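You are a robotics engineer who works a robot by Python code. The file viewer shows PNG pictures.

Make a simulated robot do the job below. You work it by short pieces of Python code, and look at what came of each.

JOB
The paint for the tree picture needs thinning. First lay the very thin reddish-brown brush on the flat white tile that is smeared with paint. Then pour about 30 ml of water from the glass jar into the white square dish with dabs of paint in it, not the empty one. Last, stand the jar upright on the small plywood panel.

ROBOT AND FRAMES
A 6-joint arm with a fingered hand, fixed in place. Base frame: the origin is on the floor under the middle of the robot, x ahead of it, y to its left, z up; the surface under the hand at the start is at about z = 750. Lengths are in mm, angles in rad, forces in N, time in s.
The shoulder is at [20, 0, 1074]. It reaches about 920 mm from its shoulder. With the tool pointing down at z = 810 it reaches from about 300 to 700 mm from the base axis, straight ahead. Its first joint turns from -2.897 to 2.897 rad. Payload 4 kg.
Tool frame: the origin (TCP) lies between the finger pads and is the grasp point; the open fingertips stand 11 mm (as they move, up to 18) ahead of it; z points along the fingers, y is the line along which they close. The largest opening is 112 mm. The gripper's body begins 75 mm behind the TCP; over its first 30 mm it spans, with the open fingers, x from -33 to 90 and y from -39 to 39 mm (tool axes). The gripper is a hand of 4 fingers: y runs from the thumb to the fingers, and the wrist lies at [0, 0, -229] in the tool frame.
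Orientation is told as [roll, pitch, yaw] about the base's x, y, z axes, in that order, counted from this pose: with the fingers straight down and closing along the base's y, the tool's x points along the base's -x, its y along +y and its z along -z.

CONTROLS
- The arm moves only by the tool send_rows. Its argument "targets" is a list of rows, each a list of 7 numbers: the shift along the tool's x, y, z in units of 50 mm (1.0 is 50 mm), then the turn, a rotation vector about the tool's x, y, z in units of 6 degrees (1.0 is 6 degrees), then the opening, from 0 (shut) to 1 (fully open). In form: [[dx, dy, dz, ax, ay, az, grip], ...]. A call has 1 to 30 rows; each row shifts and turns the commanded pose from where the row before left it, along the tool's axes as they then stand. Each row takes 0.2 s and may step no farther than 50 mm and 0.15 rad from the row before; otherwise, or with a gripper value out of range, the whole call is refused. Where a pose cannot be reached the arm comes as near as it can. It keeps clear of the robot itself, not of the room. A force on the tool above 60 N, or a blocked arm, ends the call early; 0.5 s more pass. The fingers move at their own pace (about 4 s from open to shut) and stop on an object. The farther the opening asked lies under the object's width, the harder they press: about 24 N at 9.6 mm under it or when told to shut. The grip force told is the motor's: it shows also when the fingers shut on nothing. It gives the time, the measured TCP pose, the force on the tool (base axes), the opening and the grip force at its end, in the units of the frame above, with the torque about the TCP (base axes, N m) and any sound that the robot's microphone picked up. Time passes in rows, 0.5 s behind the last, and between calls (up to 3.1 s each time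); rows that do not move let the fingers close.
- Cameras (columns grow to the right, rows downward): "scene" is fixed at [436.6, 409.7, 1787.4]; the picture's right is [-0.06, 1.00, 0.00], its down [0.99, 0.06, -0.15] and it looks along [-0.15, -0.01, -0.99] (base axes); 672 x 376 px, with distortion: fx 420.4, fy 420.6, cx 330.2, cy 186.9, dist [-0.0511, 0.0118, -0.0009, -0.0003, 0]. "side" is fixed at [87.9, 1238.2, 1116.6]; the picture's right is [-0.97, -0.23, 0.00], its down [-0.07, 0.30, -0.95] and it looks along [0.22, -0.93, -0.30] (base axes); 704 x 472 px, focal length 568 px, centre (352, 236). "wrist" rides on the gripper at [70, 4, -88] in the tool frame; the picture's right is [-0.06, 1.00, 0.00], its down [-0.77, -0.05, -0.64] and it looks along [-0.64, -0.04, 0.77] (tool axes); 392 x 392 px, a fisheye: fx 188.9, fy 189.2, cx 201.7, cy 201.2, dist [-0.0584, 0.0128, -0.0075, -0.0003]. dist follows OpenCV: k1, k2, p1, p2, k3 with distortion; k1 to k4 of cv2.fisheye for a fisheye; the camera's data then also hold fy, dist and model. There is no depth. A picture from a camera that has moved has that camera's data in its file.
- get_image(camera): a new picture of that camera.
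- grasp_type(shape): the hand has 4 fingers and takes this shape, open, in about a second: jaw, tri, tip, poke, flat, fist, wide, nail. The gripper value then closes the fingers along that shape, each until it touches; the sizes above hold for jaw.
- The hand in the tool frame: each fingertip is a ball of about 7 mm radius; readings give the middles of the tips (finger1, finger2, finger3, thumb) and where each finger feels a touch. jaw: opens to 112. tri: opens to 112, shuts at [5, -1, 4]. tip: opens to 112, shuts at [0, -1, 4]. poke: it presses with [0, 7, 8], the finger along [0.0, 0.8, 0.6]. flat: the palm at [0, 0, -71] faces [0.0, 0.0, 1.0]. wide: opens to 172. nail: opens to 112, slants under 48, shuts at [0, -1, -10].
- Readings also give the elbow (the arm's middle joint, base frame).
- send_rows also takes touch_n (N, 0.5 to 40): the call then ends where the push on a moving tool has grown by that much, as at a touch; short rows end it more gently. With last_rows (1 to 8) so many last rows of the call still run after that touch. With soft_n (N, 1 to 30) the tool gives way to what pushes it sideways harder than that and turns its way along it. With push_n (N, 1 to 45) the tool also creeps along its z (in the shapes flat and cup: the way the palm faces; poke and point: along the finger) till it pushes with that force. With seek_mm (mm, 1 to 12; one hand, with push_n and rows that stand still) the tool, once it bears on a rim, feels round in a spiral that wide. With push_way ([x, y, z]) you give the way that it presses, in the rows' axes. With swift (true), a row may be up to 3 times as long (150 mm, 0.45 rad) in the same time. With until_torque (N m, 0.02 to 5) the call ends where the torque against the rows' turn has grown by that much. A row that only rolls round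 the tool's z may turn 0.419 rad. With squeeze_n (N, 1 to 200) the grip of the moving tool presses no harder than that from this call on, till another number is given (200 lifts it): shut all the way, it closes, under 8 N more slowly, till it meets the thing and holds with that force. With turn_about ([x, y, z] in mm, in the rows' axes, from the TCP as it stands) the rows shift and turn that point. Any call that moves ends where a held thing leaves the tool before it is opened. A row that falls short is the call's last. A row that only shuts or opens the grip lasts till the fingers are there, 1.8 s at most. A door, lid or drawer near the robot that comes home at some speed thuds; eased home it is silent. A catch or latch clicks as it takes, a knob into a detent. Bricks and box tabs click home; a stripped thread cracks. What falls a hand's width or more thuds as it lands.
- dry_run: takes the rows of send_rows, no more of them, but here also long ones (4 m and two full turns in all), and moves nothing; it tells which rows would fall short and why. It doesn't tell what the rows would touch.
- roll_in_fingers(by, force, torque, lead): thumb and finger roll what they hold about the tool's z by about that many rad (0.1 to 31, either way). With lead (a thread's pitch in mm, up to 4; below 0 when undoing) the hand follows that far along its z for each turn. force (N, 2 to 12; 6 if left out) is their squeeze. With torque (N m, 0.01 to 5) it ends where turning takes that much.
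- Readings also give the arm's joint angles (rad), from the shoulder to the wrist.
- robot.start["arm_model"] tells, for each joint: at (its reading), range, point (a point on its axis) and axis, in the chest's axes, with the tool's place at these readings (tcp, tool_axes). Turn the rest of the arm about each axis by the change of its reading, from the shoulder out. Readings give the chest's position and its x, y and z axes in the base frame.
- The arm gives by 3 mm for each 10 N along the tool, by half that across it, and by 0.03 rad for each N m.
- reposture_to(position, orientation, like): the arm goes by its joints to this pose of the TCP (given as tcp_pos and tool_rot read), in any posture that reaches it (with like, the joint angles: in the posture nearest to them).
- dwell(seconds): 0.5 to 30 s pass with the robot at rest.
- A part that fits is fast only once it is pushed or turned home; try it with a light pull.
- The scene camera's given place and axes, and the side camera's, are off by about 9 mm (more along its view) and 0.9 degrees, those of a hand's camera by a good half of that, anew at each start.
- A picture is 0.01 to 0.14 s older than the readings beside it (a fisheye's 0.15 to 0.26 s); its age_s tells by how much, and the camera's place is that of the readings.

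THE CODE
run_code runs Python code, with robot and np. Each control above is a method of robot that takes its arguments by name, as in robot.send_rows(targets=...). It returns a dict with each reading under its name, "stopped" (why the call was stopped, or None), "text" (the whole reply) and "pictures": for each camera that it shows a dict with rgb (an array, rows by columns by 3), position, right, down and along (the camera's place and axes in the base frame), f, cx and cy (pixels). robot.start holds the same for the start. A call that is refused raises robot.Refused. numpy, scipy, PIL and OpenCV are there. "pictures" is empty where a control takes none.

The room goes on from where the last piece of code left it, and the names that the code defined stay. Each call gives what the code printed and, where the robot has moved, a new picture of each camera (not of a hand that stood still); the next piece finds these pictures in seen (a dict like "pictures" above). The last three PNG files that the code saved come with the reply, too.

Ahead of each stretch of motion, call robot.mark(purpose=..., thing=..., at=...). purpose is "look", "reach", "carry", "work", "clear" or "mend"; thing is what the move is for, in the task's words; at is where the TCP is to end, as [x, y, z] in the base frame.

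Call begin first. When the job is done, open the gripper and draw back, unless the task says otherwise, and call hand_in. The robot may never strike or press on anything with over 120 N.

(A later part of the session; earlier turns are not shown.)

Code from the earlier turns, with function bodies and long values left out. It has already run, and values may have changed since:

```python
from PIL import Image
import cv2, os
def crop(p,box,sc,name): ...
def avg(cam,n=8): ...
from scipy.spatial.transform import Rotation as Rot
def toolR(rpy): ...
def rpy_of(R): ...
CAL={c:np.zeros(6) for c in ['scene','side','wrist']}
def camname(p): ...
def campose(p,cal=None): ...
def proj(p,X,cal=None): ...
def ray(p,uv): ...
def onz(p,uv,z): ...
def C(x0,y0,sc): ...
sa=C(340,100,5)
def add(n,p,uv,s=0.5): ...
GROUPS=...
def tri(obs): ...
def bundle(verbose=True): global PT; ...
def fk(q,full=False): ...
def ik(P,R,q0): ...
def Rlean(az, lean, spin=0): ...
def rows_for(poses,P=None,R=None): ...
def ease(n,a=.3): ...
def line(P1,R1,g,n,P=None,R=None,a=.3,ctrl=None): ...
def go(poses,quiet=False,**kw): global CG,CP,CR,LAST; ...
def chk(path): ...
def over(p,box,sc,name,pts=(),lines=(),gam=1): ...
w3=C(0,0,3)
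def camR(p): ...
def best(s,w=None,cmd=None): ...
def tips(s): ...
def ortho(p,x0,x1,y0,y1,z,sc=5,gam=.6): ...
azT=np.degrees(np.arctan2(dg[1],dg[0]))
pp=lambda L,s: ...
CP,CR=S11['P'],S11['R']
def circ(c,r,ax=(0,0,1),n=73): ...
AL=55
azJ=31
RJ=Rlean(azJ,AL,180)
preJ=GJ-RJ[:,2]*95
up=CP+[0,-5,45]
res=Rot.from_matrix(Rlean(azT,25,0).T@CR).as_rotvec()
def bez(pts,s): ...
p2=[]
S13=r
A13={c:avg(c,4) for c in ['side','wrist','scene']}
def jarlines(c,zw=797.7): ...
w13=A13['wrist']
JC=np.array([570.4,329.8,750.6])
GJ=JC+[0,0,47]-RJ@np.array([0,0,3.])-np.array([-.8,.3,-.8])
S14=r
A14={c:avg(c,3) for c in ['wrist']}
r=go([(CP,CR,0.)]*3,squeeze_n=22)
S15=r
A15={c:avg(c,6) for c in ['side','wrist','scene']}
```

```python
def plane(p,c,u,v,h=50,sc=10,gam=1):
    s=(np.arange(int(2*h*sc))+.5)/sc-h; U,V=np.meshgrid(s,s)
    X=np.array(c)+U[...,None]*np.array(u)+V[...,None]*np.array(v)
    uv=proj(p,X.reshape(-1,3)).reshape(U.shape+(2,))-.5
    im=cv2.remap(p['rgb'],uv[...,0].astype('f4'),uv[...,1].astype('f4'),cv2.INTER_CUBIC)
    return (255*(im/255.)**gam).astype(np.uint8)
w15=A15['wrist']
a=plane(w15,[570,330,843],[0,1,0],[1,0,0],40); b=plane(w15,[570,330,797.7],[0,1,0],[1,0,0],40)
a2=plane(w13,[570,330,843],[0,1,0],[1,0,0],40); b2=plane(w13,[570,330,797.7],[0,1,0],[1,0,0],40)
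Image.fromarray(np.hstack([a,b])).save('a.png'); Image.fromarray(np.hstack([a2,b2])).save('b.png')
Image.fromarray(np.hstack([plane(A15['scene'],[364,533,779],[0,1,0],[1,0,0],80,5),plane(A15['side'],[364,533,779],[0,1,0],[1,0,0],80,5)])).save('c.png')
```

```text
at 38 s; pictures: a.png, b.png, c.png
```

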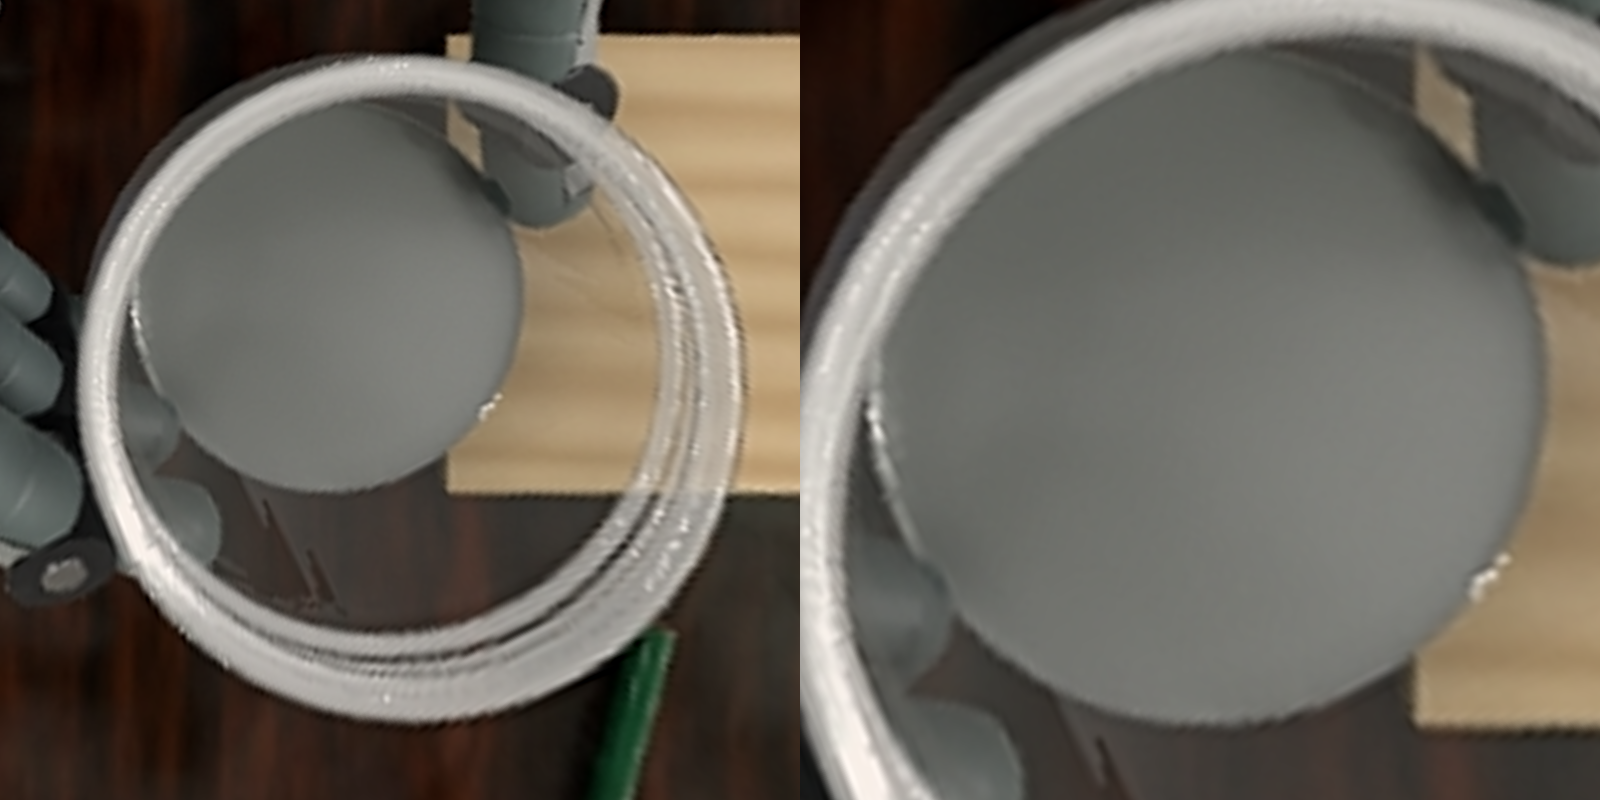

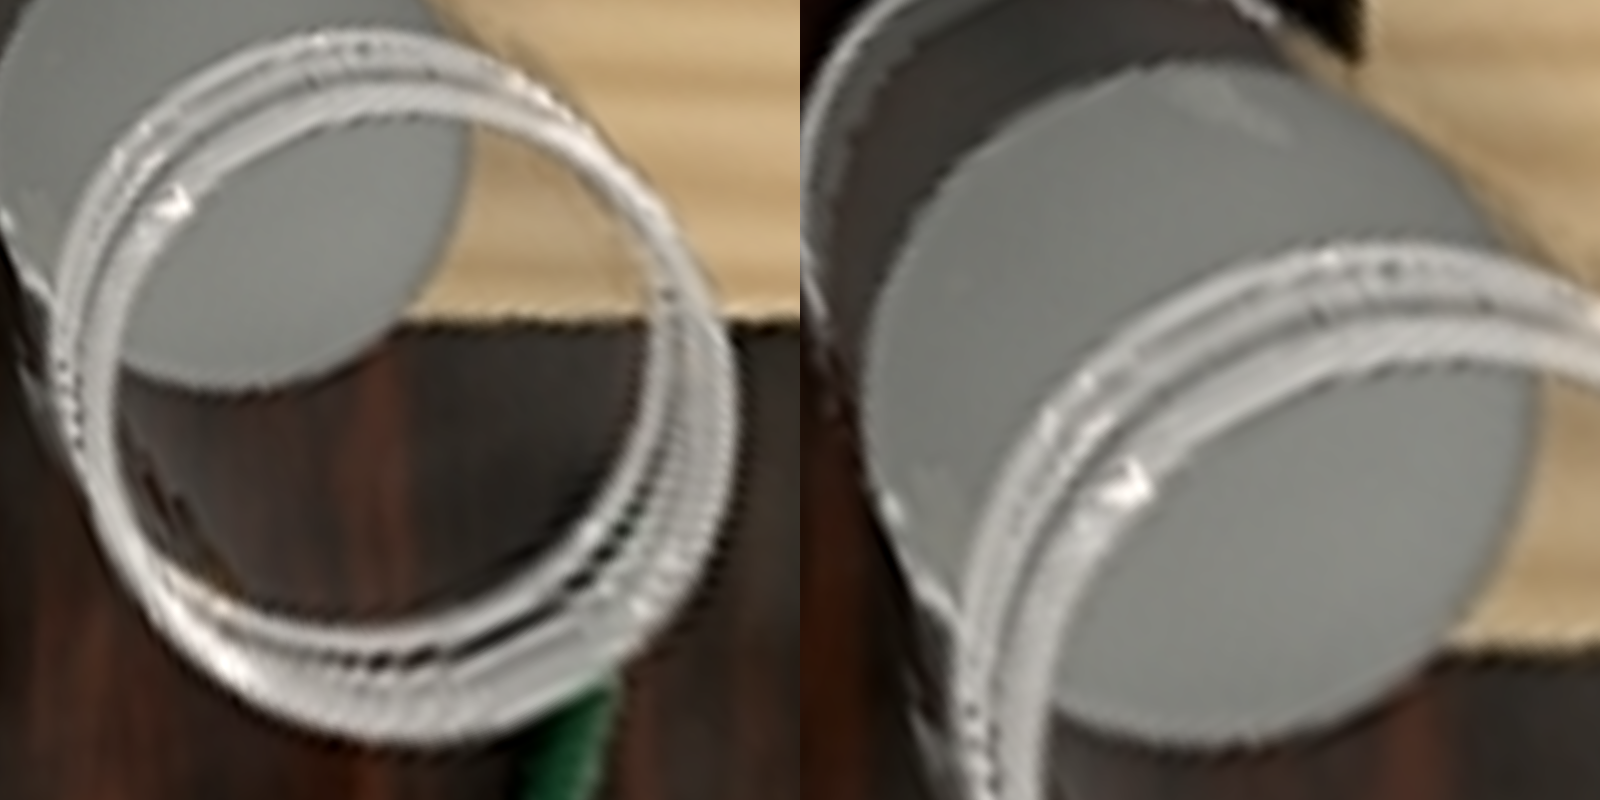

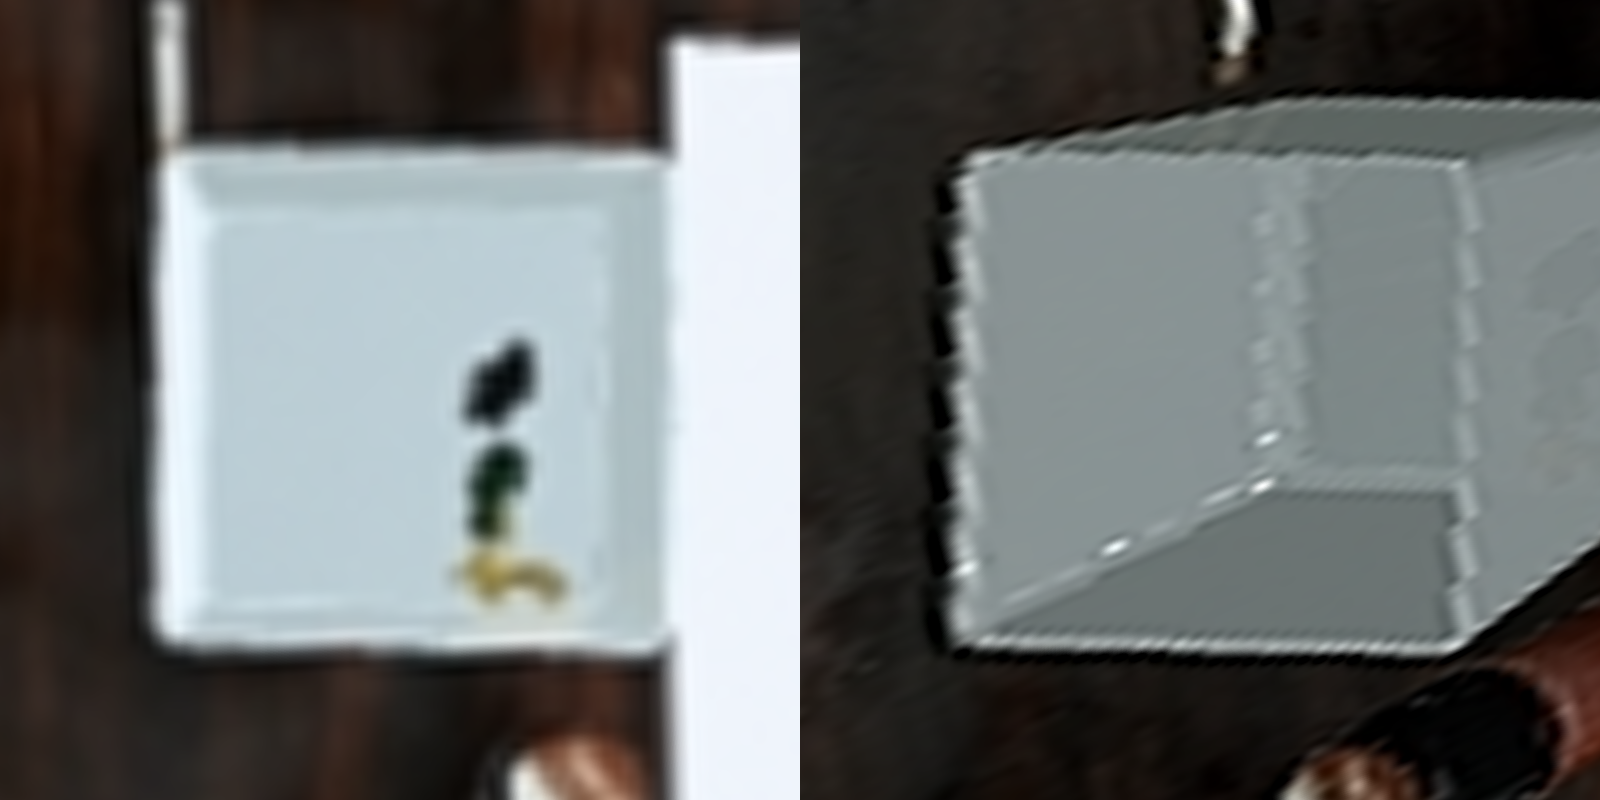

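```python
Jt=S15['R'].T@(np.array([568.8,331.1,750.6])-S15['P']); At=S15['R'].T@np.array([0,0,1.])
Ft=np.cross([0,1,0],At); Ft/=np.linalg.norm(Ft); Ft*=np.sign(Ft[2]); Yt=np.cross(At,Ft)
Lt=Jt+92.4*At+31.5*Ft
print(Jt,At,Ft,Lt)
DC=np.array([364,535.3,779.]); azP=62; uP=np.array([np.cos(np.radians(azP)),np.sin(np.radians(azP)),0])
def vol(th,h,r=33.7):   # water up to axial height h (over the inner floor) at the axis
    x=(np.arange(2000)+.5)/1000*r-r
    return (2*np.sqrt(r*r-x*x)*np.clip(h+x*np.tan(np.radians(th)),0,None)).sum()*r/1000/1000
print('V0',vol(0,43))
for th in range(50,66): print(th,[round(vol(th,88-rl*np.tan(np.radians(th))),1) for rl in (33.7,30)])
JS=np.vstack([circ(Jt+h*At,36.5 if h<84 else 34,At,90) for h in np.linspace(0,92.4,40)])
def clear(P,R):
    X=P+JS@R.T; d=np.abs(X[:,:2]-DC[:2])-51
    dd=np.linalg.norm(np.maximum(np.c_[d,X[:,2]-779.5],0),axis=1).min()
    pot=np.linalg.norm(np.maximum(np.c_[np.linalg.norm(X[:,:2]-[443,566],axis=1)-16,X[:,2]-786],0),axis=1).min()
    return round(dd,1),round(X[:,2].min()-750.6,1),round(pot,1)
print(onz(A15['scene'],sa(260,750),784))
def pourpose(th,z=None,d=17):
    R=Rlean(azP,AL-th,180)
    if z is None: z=np.interp(th,[0,20,35,45,53,58,63,70],[885,866,846,832,822,817,812,806])
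    return np.r_[DC[:2],z]-d*uP-R@Lt,R
for th in [0,10,20,30,35,40,45,50,53,58,63,66]:
    p,R=pourpose(th); print(th,p,clear(p,R))
```

```text
[-39.85  -0.61  28.74] [ 0.82 -0.   -0.57] [ 0.57 -0.    0.82] [53.97 -0.75  1.74]
V0 153.4191723866518
50 [np.float64(170.7), np.float64(186.4)]
51 [np.float64(165.5), np.float64(181.8)]
52 [np.float64(160.1), np.float64(177.0)]
53 [np.float64(154.4), np.float64(171.9)]
54 [np.float64(148.6), np.float64(166.7)]
55 [np.float64(142.8), np.float64(161.1)]
56 [np.float64(136.9), np.float64(155.5)]
57 [np.float64(131.0), np.float64(149.9)]
58 [np.float64(125.2), np.float64(144.2)]
59 [np.float64(119.4), np.float64(138.5)]
60 [np.float64(113.8), np.float64(132.9)]
61 [np.float64(108.1), np.float64(127.3)]
62 [np.float64(102.6), np.float64(121.8)]
63 [np.float64(97.2), np.float64(116.4)]
64 [np.float64(91.9), np.float64(111.0)]
65 [np.float64(86.7), np.float64(105.7)]
[444.06 566.95 784.  ]
0 [341.48 491.35 841.79] (np.float64(13.1), np.float64(42.0), np.float64(73.5))
10 [338.19 485.16 838.57] (np.float64(4.2), np.float64(33.1), np.float64(86.3))
20 [335.46 480.02 836.47] (np.float64(0.0), np.float64(26.9), np.float64(94.5))
30 [333.37 476.1  831.44] (np.float64(0.0), np.float64(19.6), np.float64(95.4))
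35 [332.59 474.63 829.18] (np.float64(0.0), np.float64(16.9), np.float64(93.5))
40 [332.   473.51 826.72] (np.float64(0.0), np.float64(14.5), np.float64(90.6))
45 [331.59 472.74 824.34] (np.float64(0.9), np.float64(12.7), np.float64(88.2))
50 [331.37 472.33 822.78] (np.float64(2.2), np.float64(12.1), np.float64(85.4))
53 [331.33 472.26 821.86] (np.float64(2.7), np.float64(11.9), np.float64(83.7))
58 [331.42 472.43 821.56] (np.float64(3.8), np.float64(13.4), np.float64(81.6))
63 [331.71 472.96 821.24] (np.float64(4.5), np.float64(15.2), np.float64(79.7))
66 [331.97 473.46 821.44] (np.float64(5.0), np.float64(16.9), np.float64(78.7))
at 38 s; pictures: none, as the robot has not moved
```

```python
azP=80; uP=np.array([np.cos(np.radians(azP)),np.sin(np.radians(azP)),0])
q=S15['joint angles']
for th in [0,10,20,30,35,40,45,50,53,58,63,66]:
    z=next(z for z in range(800,920) if min(clear(*pourpose(th,z,19)))>=7.5)
    p,R=pourpose(th,z,19); q,e=ik(p,R,q); print(th,z,p,clear(p,R),q,round(e,2))
```

```text
0 880 [355.82 484.57 836.79] (np.float64(8.1), np.float64(37.0), np.float64(66.7)) [-0.66  1.03  0.    1.99 -0.71 -0.56  0.67] 0.0
10 879 [354.6  477.66 842.07] (np.float64(7.7), np.float64(36.6), np.float64(79.2)) [-0.72  0.93  0.    1.97 -0.49 -0.37  0.86] 0.0
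20 876 [353.59 471.94 846.47] (np.float64(8.0), np.float64(36.9), np.float64(89.7)) [-0.78  0.87  0.    1.91 -0.34 -0.14  0.99] 0.0
30 862 [352.82 467.56 840.77] (np.float64(7.6), np.float64(29.0), np.float64(92.8)) [-0.83  0.86  0.    1.81 -0.23  0.09  1.07] 0.0
35 849 [352.53 465.93 832.18] (np.float64(7.7), np.float64(19.9), np.float64(89.1)) [-0.86  0.89  0.    1.75 -0.18  0.2   1.09] 0.0
40 839 [352.31 464.68 826.72] (np.float64(8.0), np.float64(14.5), np.float64(85.0)) [-0.88  0.91  0.    1.68 -0.13  0.32  1.11] 0.0
45 831 [352.16 463.82 823.34] (np.float64(8.1), np.float64(11.7), np.float64(81.7)) [-0.9   0.93  0.    1.61 -0.09  0.44  1.12] 0.0
50 824 [352.08 463.36 821.03] (np.float64(7.9), np.float64(10.3), np.float64(79.2)) [-0.93  0.96  0.    1.53 -0.05  0.57  1.13] 0.0
53 820 [352.06 463.28 819.86] (np.float64(7.6), np.float64(9.9), np.float64(77.3)) [-0.94  0.98  0.    1.48 -0.02  0.65  1.13] 0.0
58 815 [352.1  463.47 819.56] (np.float64(7.6), np.float64(11.4), np.float64(74.9)) [-0.96  1.02  0.    1.38  0.03  0.79  1.12] 0.0
63 811 [352.2  464.07 820.24] (np.float64(8.2), np.float64(14.2), np.float64(73.1)) [-0.98  1.06  0.    1.28  0.09  0.92  1.09] 0.0
66 808 [352.3  464.61 820.01] (np.float64(7.7), np.float64(15.4), np.float64(71.8)) [-1.    1.1   0.    1.21  0.14  1.01  1.06] 0.0
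at 38 s; pictures: none, as the robot has not moved
```

```python
def pour(th): return pourpose(th,np.interp(th,[30,35,40,45,50,53,58,63,66],[864,851,840.5,832,825,821.5,816.5,812,809.5]),19)
Pe,Re=pour(45); Ps=CP.copy(); path=[]
for s in ease(26,.35):
    path.append((bez([Ps,Ps+[0,0,90],Pe+[25,-40,60],Pe],s),Rlean(azJ+(azP-azJ)*s,AL-45*s**2,180),0.))
print(chk(path),[clear(p,R)[:2] for p,R,g in path[::2]])
assert min(clear(p,R)[0] for p,R,g in path)>7
d=robot.dry_run(targets=rows_for(path))['text']; print(d); assert 'every row' in d
robot.mark(purpose='carry',thing='glass jar',at=Pe.tolist())
r=go(path); S16=r
A16={c:avg(c,4) for c in ['side','wrist']}; print(best(S16,A16['wrist'])[0])
def jl(s): return [s['P']+circ(Jt+h*At,rr,At)@s['R'].T for h,rr in [(92.4,33),(3,36)]]
dl=[DC+np.array([[50,50,0],[50,-50,0],[-50,-50,0],[-50,50,0],[50,50,0]])]
over(A16['wrist'],(0,0,392,392),3,'a.png',lines=jl(r)+dl)
over(A16['side'],(200,220,340,350),8,'b.png',lines=jl(r),gam=.7)
```

```text
(26, np.float64(20.992108426854568), np.float64(0.08293527204753277)) [(np.float64(182.4), np.float64(1.2)), (np.float64(181.8), np.float64(7.9)), (np.float64(178.5), np.float64(20.2)), (np.float64(168.4), np.float64(35.5)), (np.float64(148.9), np.float64(50.3)), (np.float64(121.3), np.float64(59.9)), (np.float64(92.2), np.float64(62.4)), (np.float64(67.2), np.float64(58.4)), (np.float64(49.8), np.float64(48.9)), (np.float64(35.1), np.float64(36.7)), (np.float64(22.8), np.float64(25.6)), (np.float64(14.0), np.float64(17.5)), (np.float64(9.3), np.float64(13.2))]
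every row is in reach
fingertips at the last pose, as now bent (base frame): [[391.0, 477.0, 824.0], [390.0, 459.0, 820.0], [386.0, 440.0, 817.0], [311.0, 472.0, 821.0]]
clock: 43.7
tcp_pos: [351.3, 465.2, 823.2]
tool_rot: [0.002, 0.175, -1.745]
contact_force: [0.0, 0.9, -3.2]
wrist_torque: [0.04, 0.01, -0.01]
finger_gap: 63.1
grip_force: 22.3
shape: jaw
fingertips: [[19.2, 36.7, 4.9], [0.1, 39.3, 5.3], [-19.1, 38.3, 4.0], [0.5, -41.0, 2.9]]
touch: [[18.1, 33.3, 3.0], [-0.2, 34.6, 4.7], [-19.0, 34.0, 5.7], [-0.4, -35.5, 3.2]]
joint angles: [-0.906, 0.932, 0.0, 1.607, -0.089, 0.445, 1.124]
elbow: [226.1, 263.3, 1277.7]
joints allow a turn about the tool's z of: [1.745, -4.014]
chest position: [0.4, 0.5, 1075.0]
chest axes: [[1.0, 0.0, 0.0], [0.0, 1.0, 0.0], [0.0, 0.0, 1.0]]
cmd [352.16 463.82 824.34] [0.0, 0.175, -1.745]
[351.83 464.68 823.64]
at 44 s; pictures: scene, wrist, side, a.png, b.png
```

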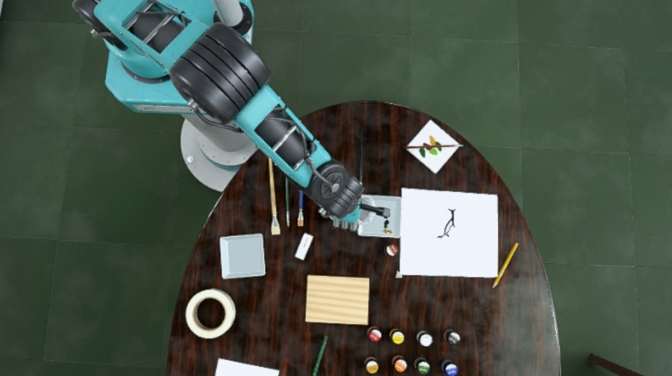

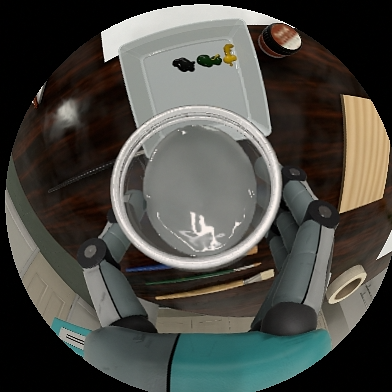

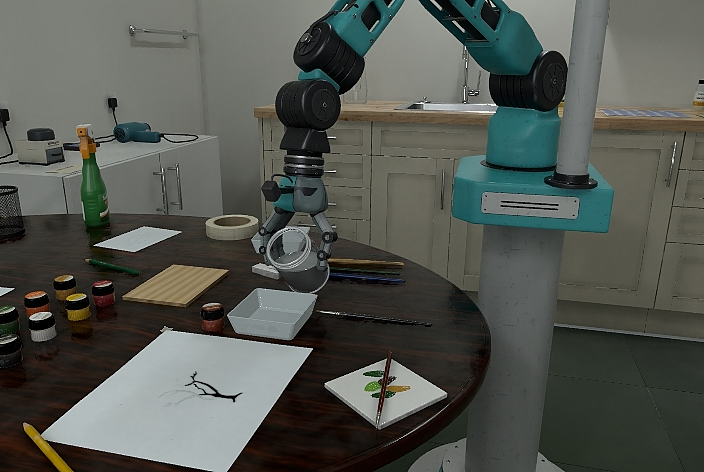

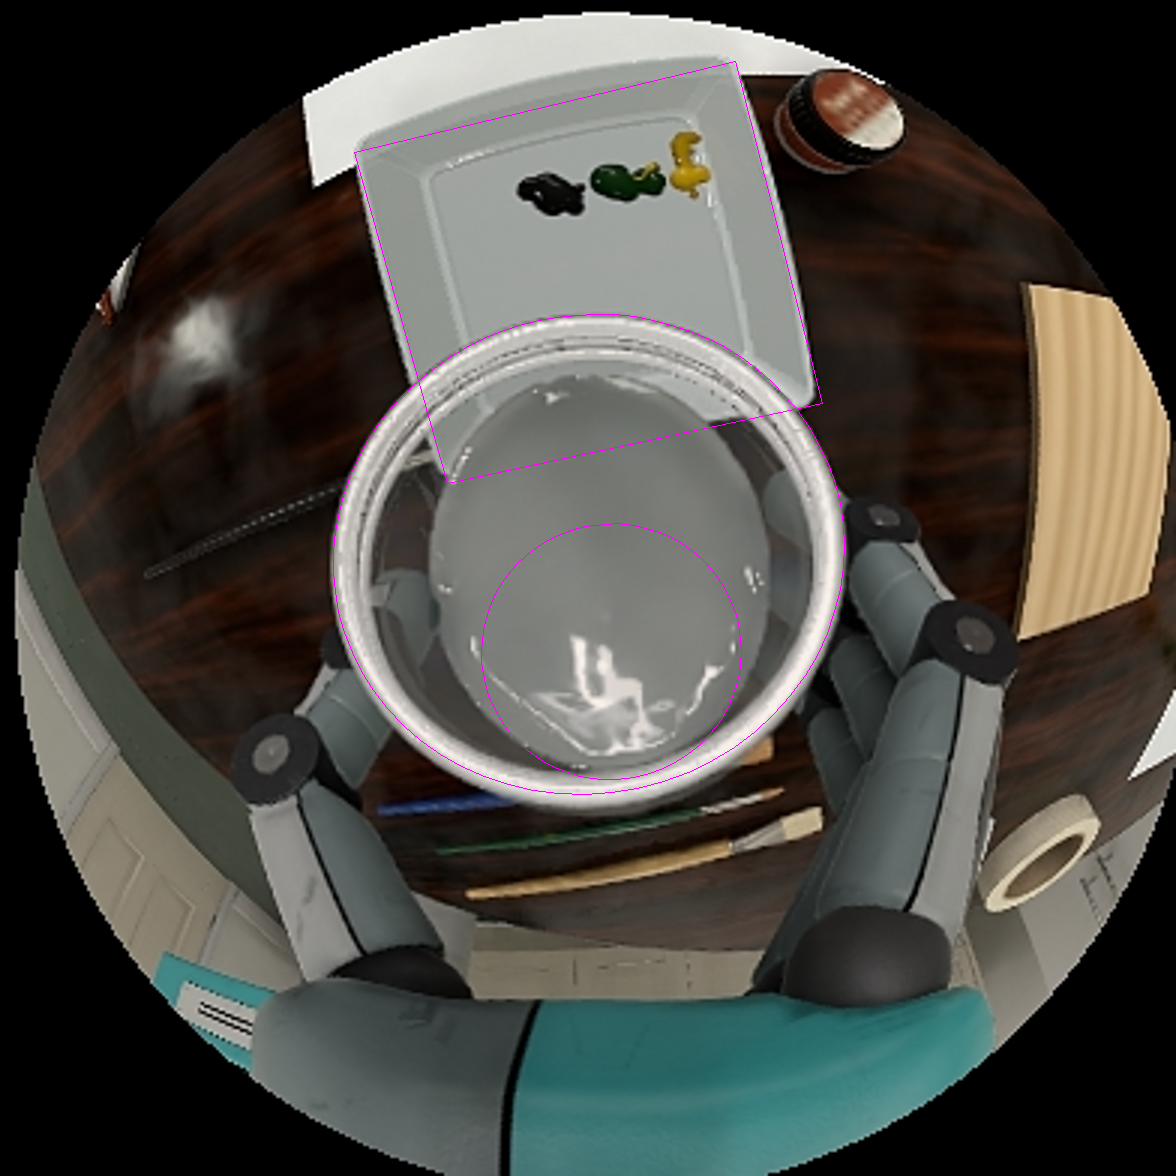

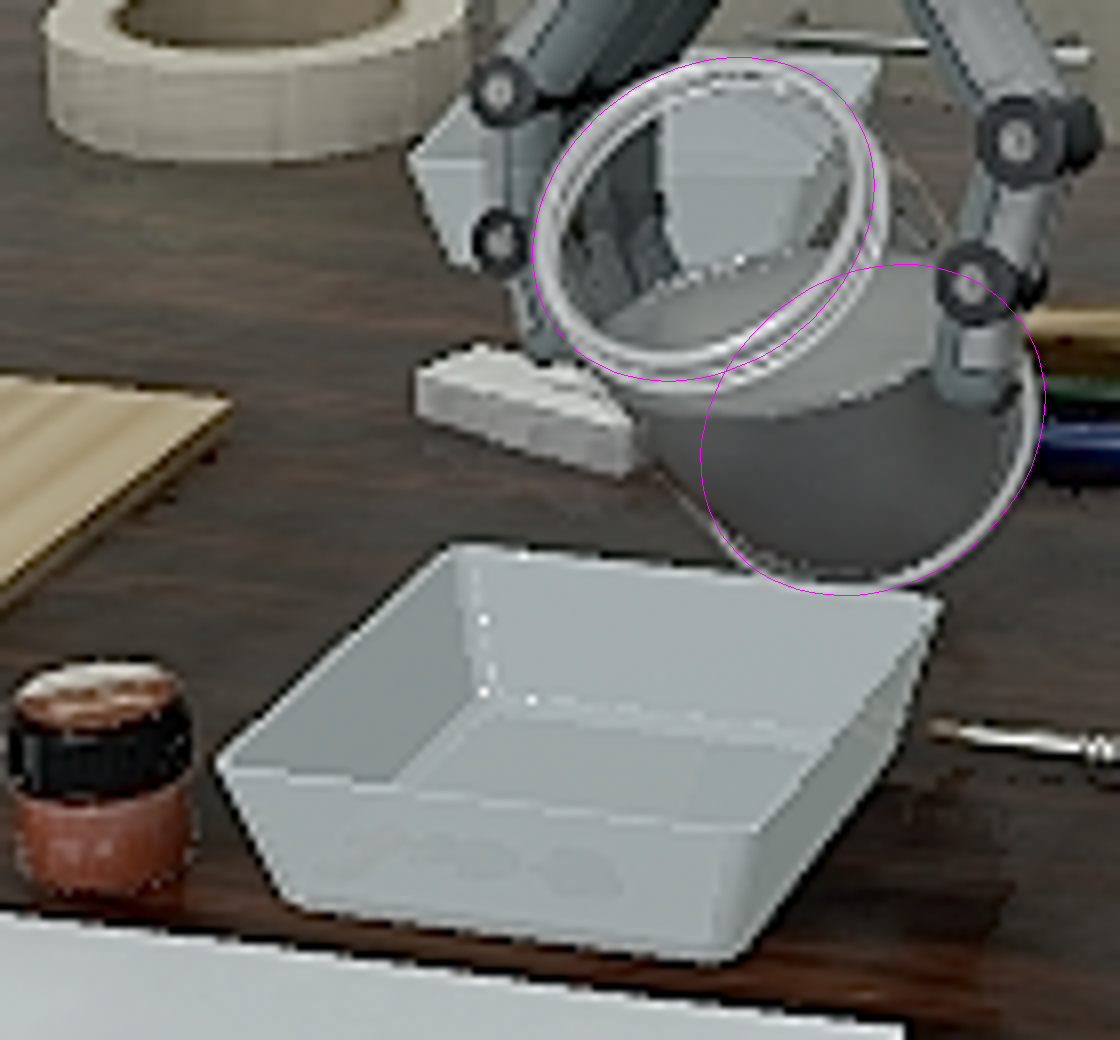

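```python
r=robot.dwell(seconds=5); print(r['text']); S17=r
A17={c:avg(c,6) for c in ['side','wrist']}; print(best(S17,A17['wrist'])[0])
def tilt(s): return np.degrees(np.arccos((s['R']@At)[2]))
from scipy.optimize import brentq
FL=4.1
def waterline(s,V,rr=33.7):
    th=tilt(s); h=brentq(lambda h:vol(th,h)-V,-50,100)
    up=s['R'].T@np.array([0,0,1.]); c=circ(Jt+(FL+h)*At,rr,At,181)
    dh=-((c-(Jt+(FL+h)*At))@up)/(At@up); k=(h+dh)>0
    return s['P']+(c+dh[:,None]*At)[k]@s['R'].T
print(tilt(S17))
over(A17['wrist'],(100,90,300,280),6,'a.png',lines=[waterline(S17,153.4),waterline(S17,123.4)])
over(A17['side'],(255,220,345,305),12,'b.png',lines=[waterline(S17,153.4),waterline(S17,123.4)],gam=.7)
```

```text
clock: 49.5
tcp_pos: [351.6, 465.2, 823.6]
tool_rot: [0.002, 0.175, -1.745]
contact_force: [-1.1, 0.5, -2.2]
mean force: [0.01, 0.19, -3.02]
wrist_torque: [0.04, 0.0, 0.05]
finger_gap: 63.1
grip_force: 21.7
shape: jaw
fingertips: [[19.2, 36.7, 4.9], [0.1, 39.3, 5.3], [-19.1, 38.3, 4.0], [0.5, -41.0, 2.9]]
touch: [[17.0, 33.4, 3.6], [-0.3, 33.9, 4.1], [-18.7, 34.3, 5.3], [0.0, -36.4, 3.0]]
joint angles: [-0.906, 0.932, 0.0, 1.607, -0.089, 0.445, 1.124]
elbow: [226.1, 263.3, 1277.7]
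chest position: [0.4, 0.5, 1075.0]
chest axes: [[1.0, 0.0, 0.0], [0.0, 1.0, 0.0], [0.0, 0.0, 1.0]]
[351.93 464.68 823.74]
45.053660357581
at 49 s; pictures: scene, wrist, side, a.png, b.png
```

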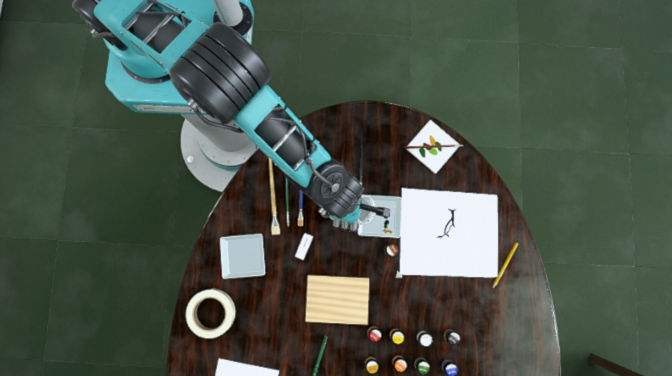

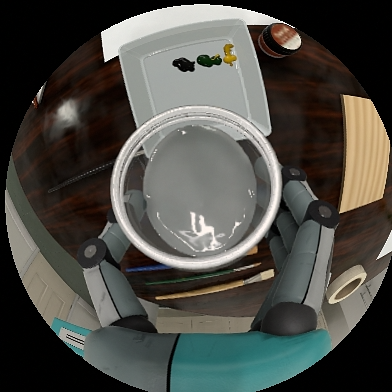

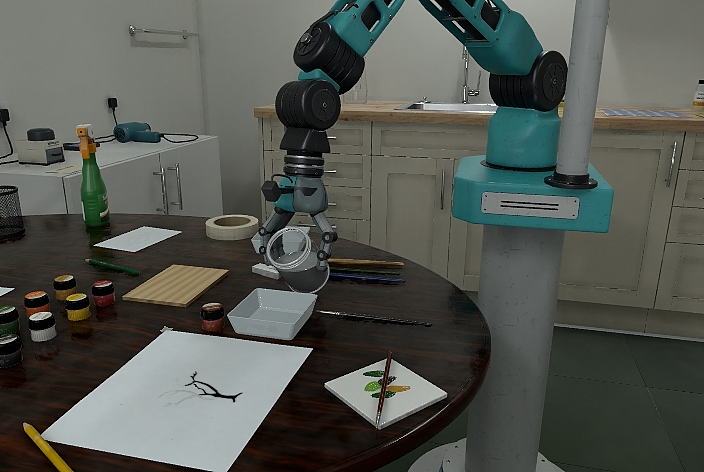

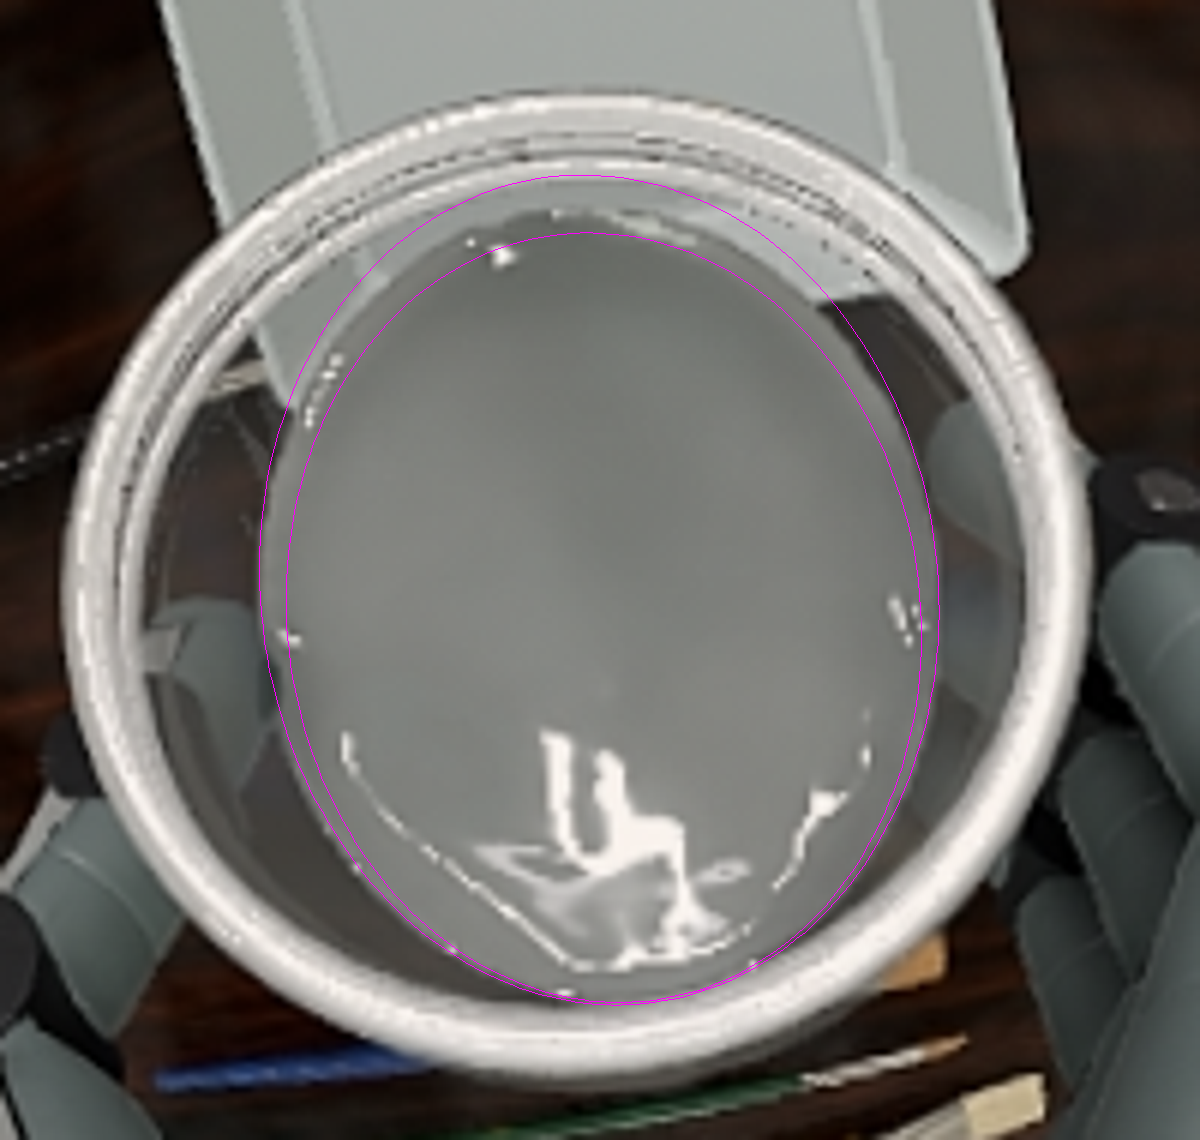

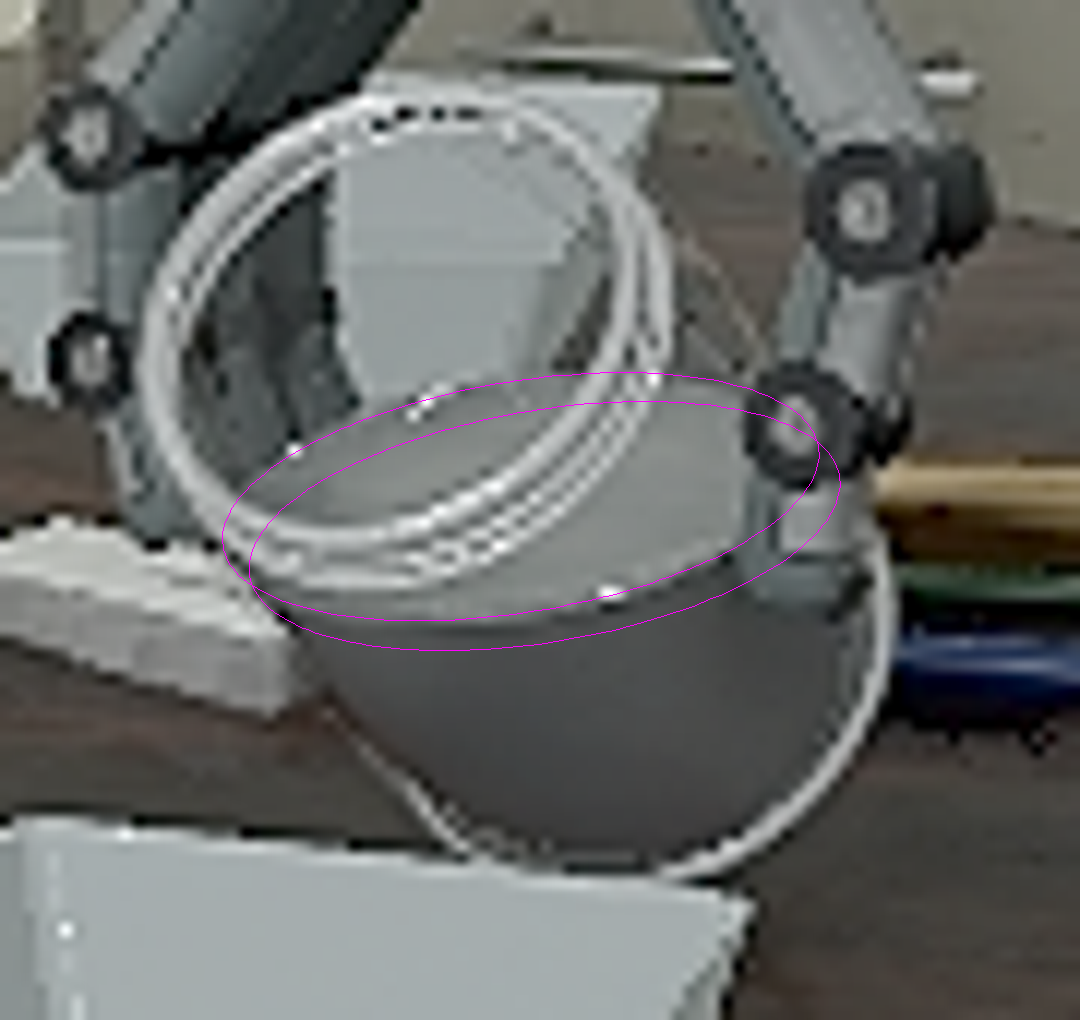

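```python
TH=45
def tiltto(th,n,hold=0,**kw):
    global TH
    ps=[pour(TH+(th-TH)*s)+(0.,) for s in ease(n)]; ps+= [ps[-1]]*hold; TH=th
    return go(ps,**kw)
def look(r,Vs=(153.4,123.4),n=5):
    A={c:avg(c,n) for c in ['side','wrist']}; best(r,A['wrist']); print('tilt',tilt(r),r['P'])
    over(A['wrist'],(100,10,300,280),5,'a.png')
    over(A['side'],(220,220,345,350),9,'b.png',lines=[waterline(r,V) for V in Vs],gam=.8)
    return A
robot.mark(purpose='work',thing='pour water from the glass jar into the white square dish with dabs of paint',at=pour(60)[0].tolist())
S18=tiltto(56,10,3); A18=look(S18)
```

```text
clock: 52.1
tcp_pos: [350.6, 463.8, 821.0]
tool_rot: [0.002, -0.011, -1.745]
contact_force: [0.8, 0.3, -3.3]
mean force: [0.26, -0.29, -3.18]
wrist_torque: [0.04, 0.0, -0.01]
finger_gap: 63.1
grip_force: 22.1
shape: jaw
fingertips: [[19.2, 36.7, 4.9], [0.1, 39.3, 5.3], [-19.1, 38.3, 4.0], [0.5, -41.0, 2.9]]
touch: [[18.0, 34.0, 2.8], [-0.3, 34.3, 3.9], [-19.1, 34.3, 4.4], [0.1, -36.6, 2.2]]
joint angles: [-0.955, 0.998, 0.0, 1.433, 0.009, 0.717, 1.124]
elbow: [219.6, 283.2, 1251.0]
joints allow a turn about the tool's z of: [1.745, -4.014]
chest position: [0.4, 0.5, 1075.0]
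chest axes: [[1.0, 0.0, 0.0], [0.0, 1.0, 0.0], [0.0, 0.0, 1.0]]
cmd [352.07 463.35 821.18] [0.0, -0.017, -1.745]
tilt 55.69522470644694 [351.06 463.74 820.87]
at 52 s; pictures: scene, wrist, side, a.png, b.png
```

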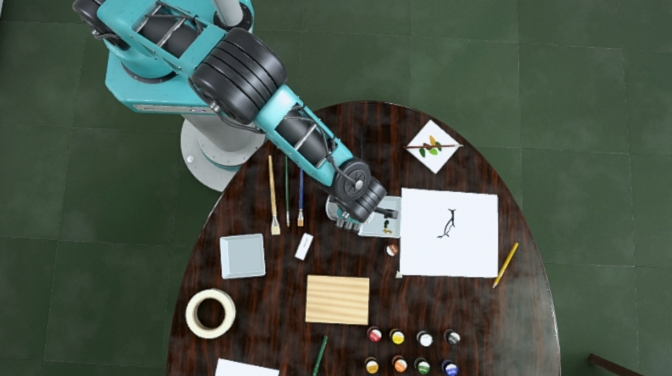

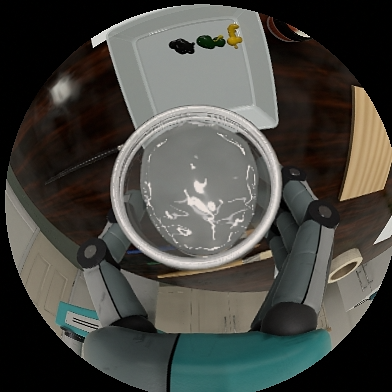

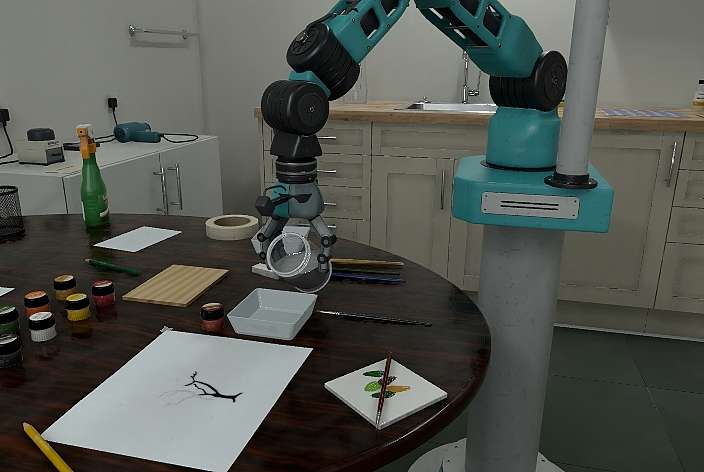

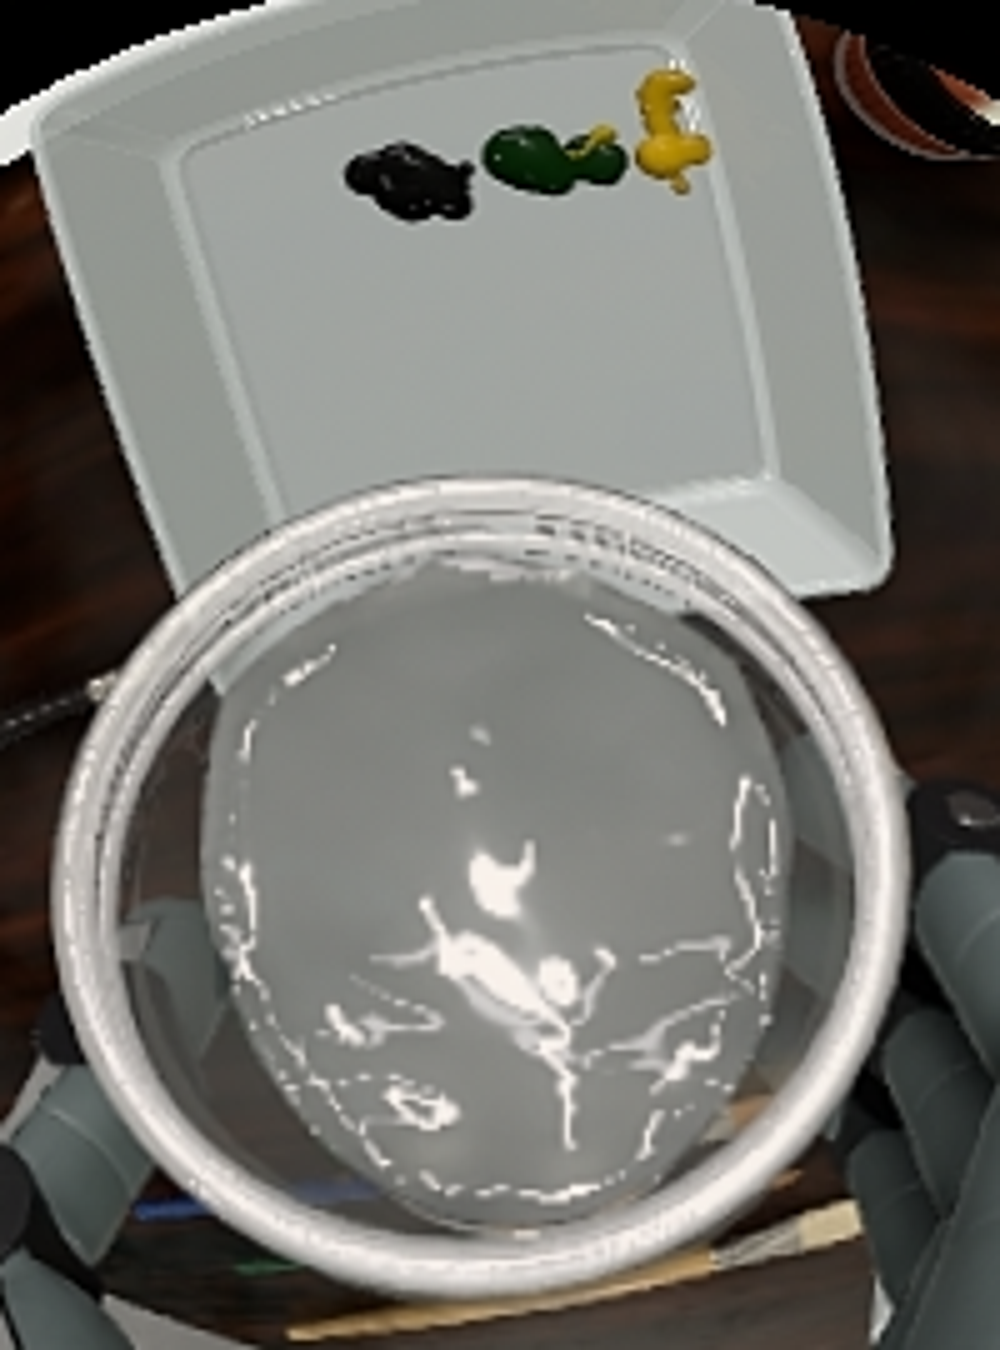

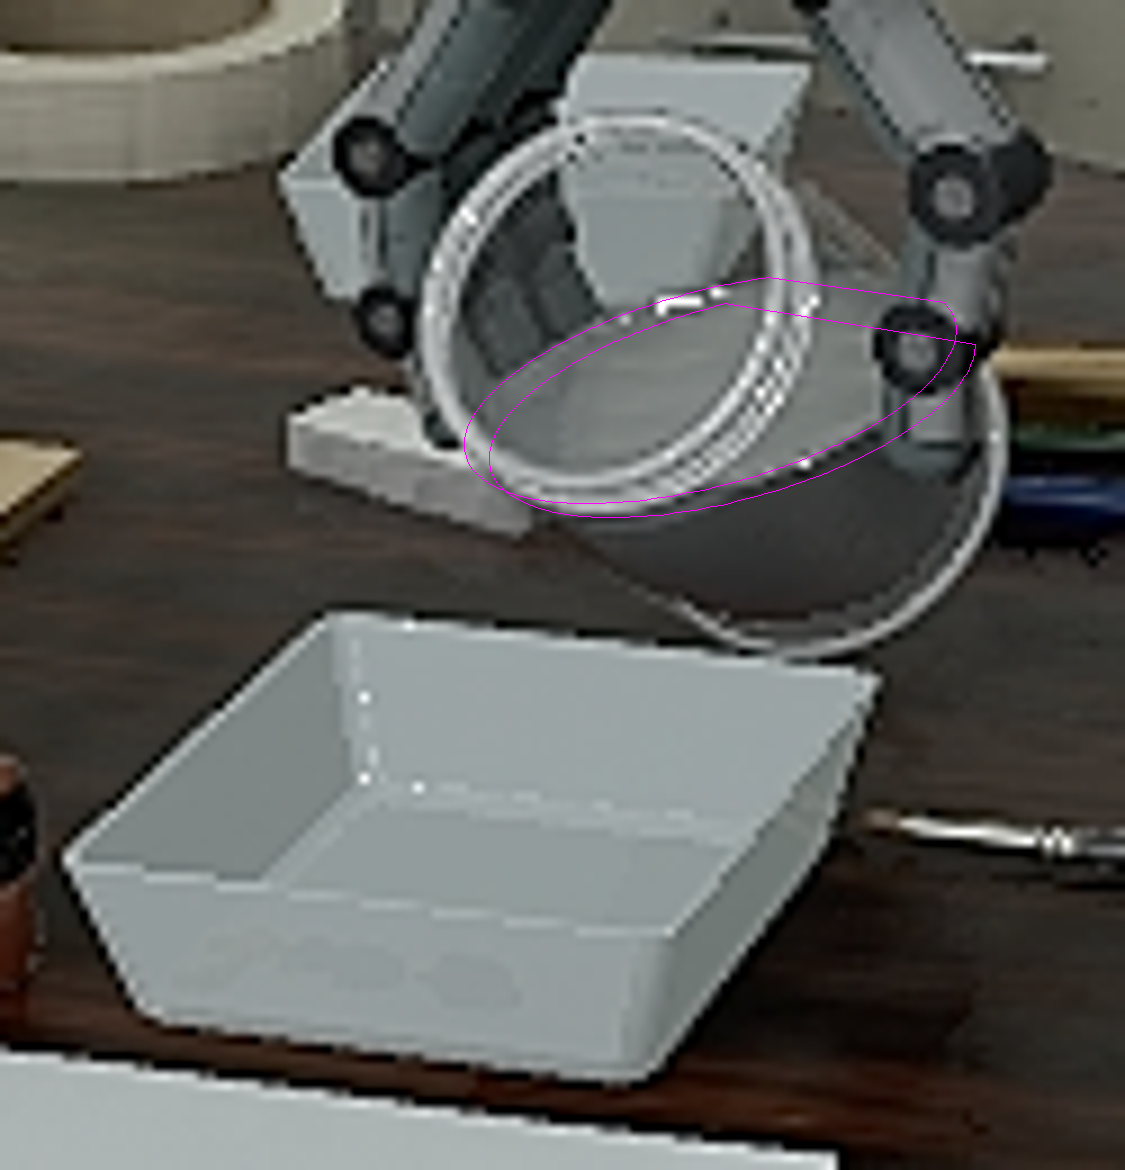

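```python
S19=tiltto(59,4,2); A19=look(S19)
```

```text
clock: 53.5
tcp_pos: [352.6, 463.1, 820.3]
tool_rot: [0.002, -0.07, -1.745]
contact_force: [0.3, -0.7, -2.5]
mean force: [0.09, -0.39, -3.39]
wrist_torque: [0.02, -0.02, -0.01]
finger_gap: 63.1
grip_force: 21.8
shape: jaw
fingertips: [[19.2, 36.7, 4.9], [0.1, 39.3, 5.3], [-19.1, 38.3, 4.0], [0.5, -41.0, 2.9]]
touch: [[18.2, 33.4, 3.3], [0.1, 33.2, 3.8], [-19.9, 34.2, 4.4], [0.1, -35.7, 3.6]]
joint angles: [-0.969, 1.025, 0.0, 1.367, 0.044, 0.813, 1.112]
elbow: [216.2, 288.9, 1245.0]
joints allow a turn about the tool's z of: [1.745, -4.014]
chest position: [0.4, 0.5, 1075.0]
chest axes: [[1.0, 0.0, 0.0], [0.0, 1.0, 0.0], [0.0, 0.0, 1.0]]
cmd [352.11 463.56 821.1 ] [0.0, -0.07, -1.745]
tilt 59.1304478792826 [351.54 463.36 820.81]
at 54 s; pictures: scene, wrist, side, a.png, b.png
```

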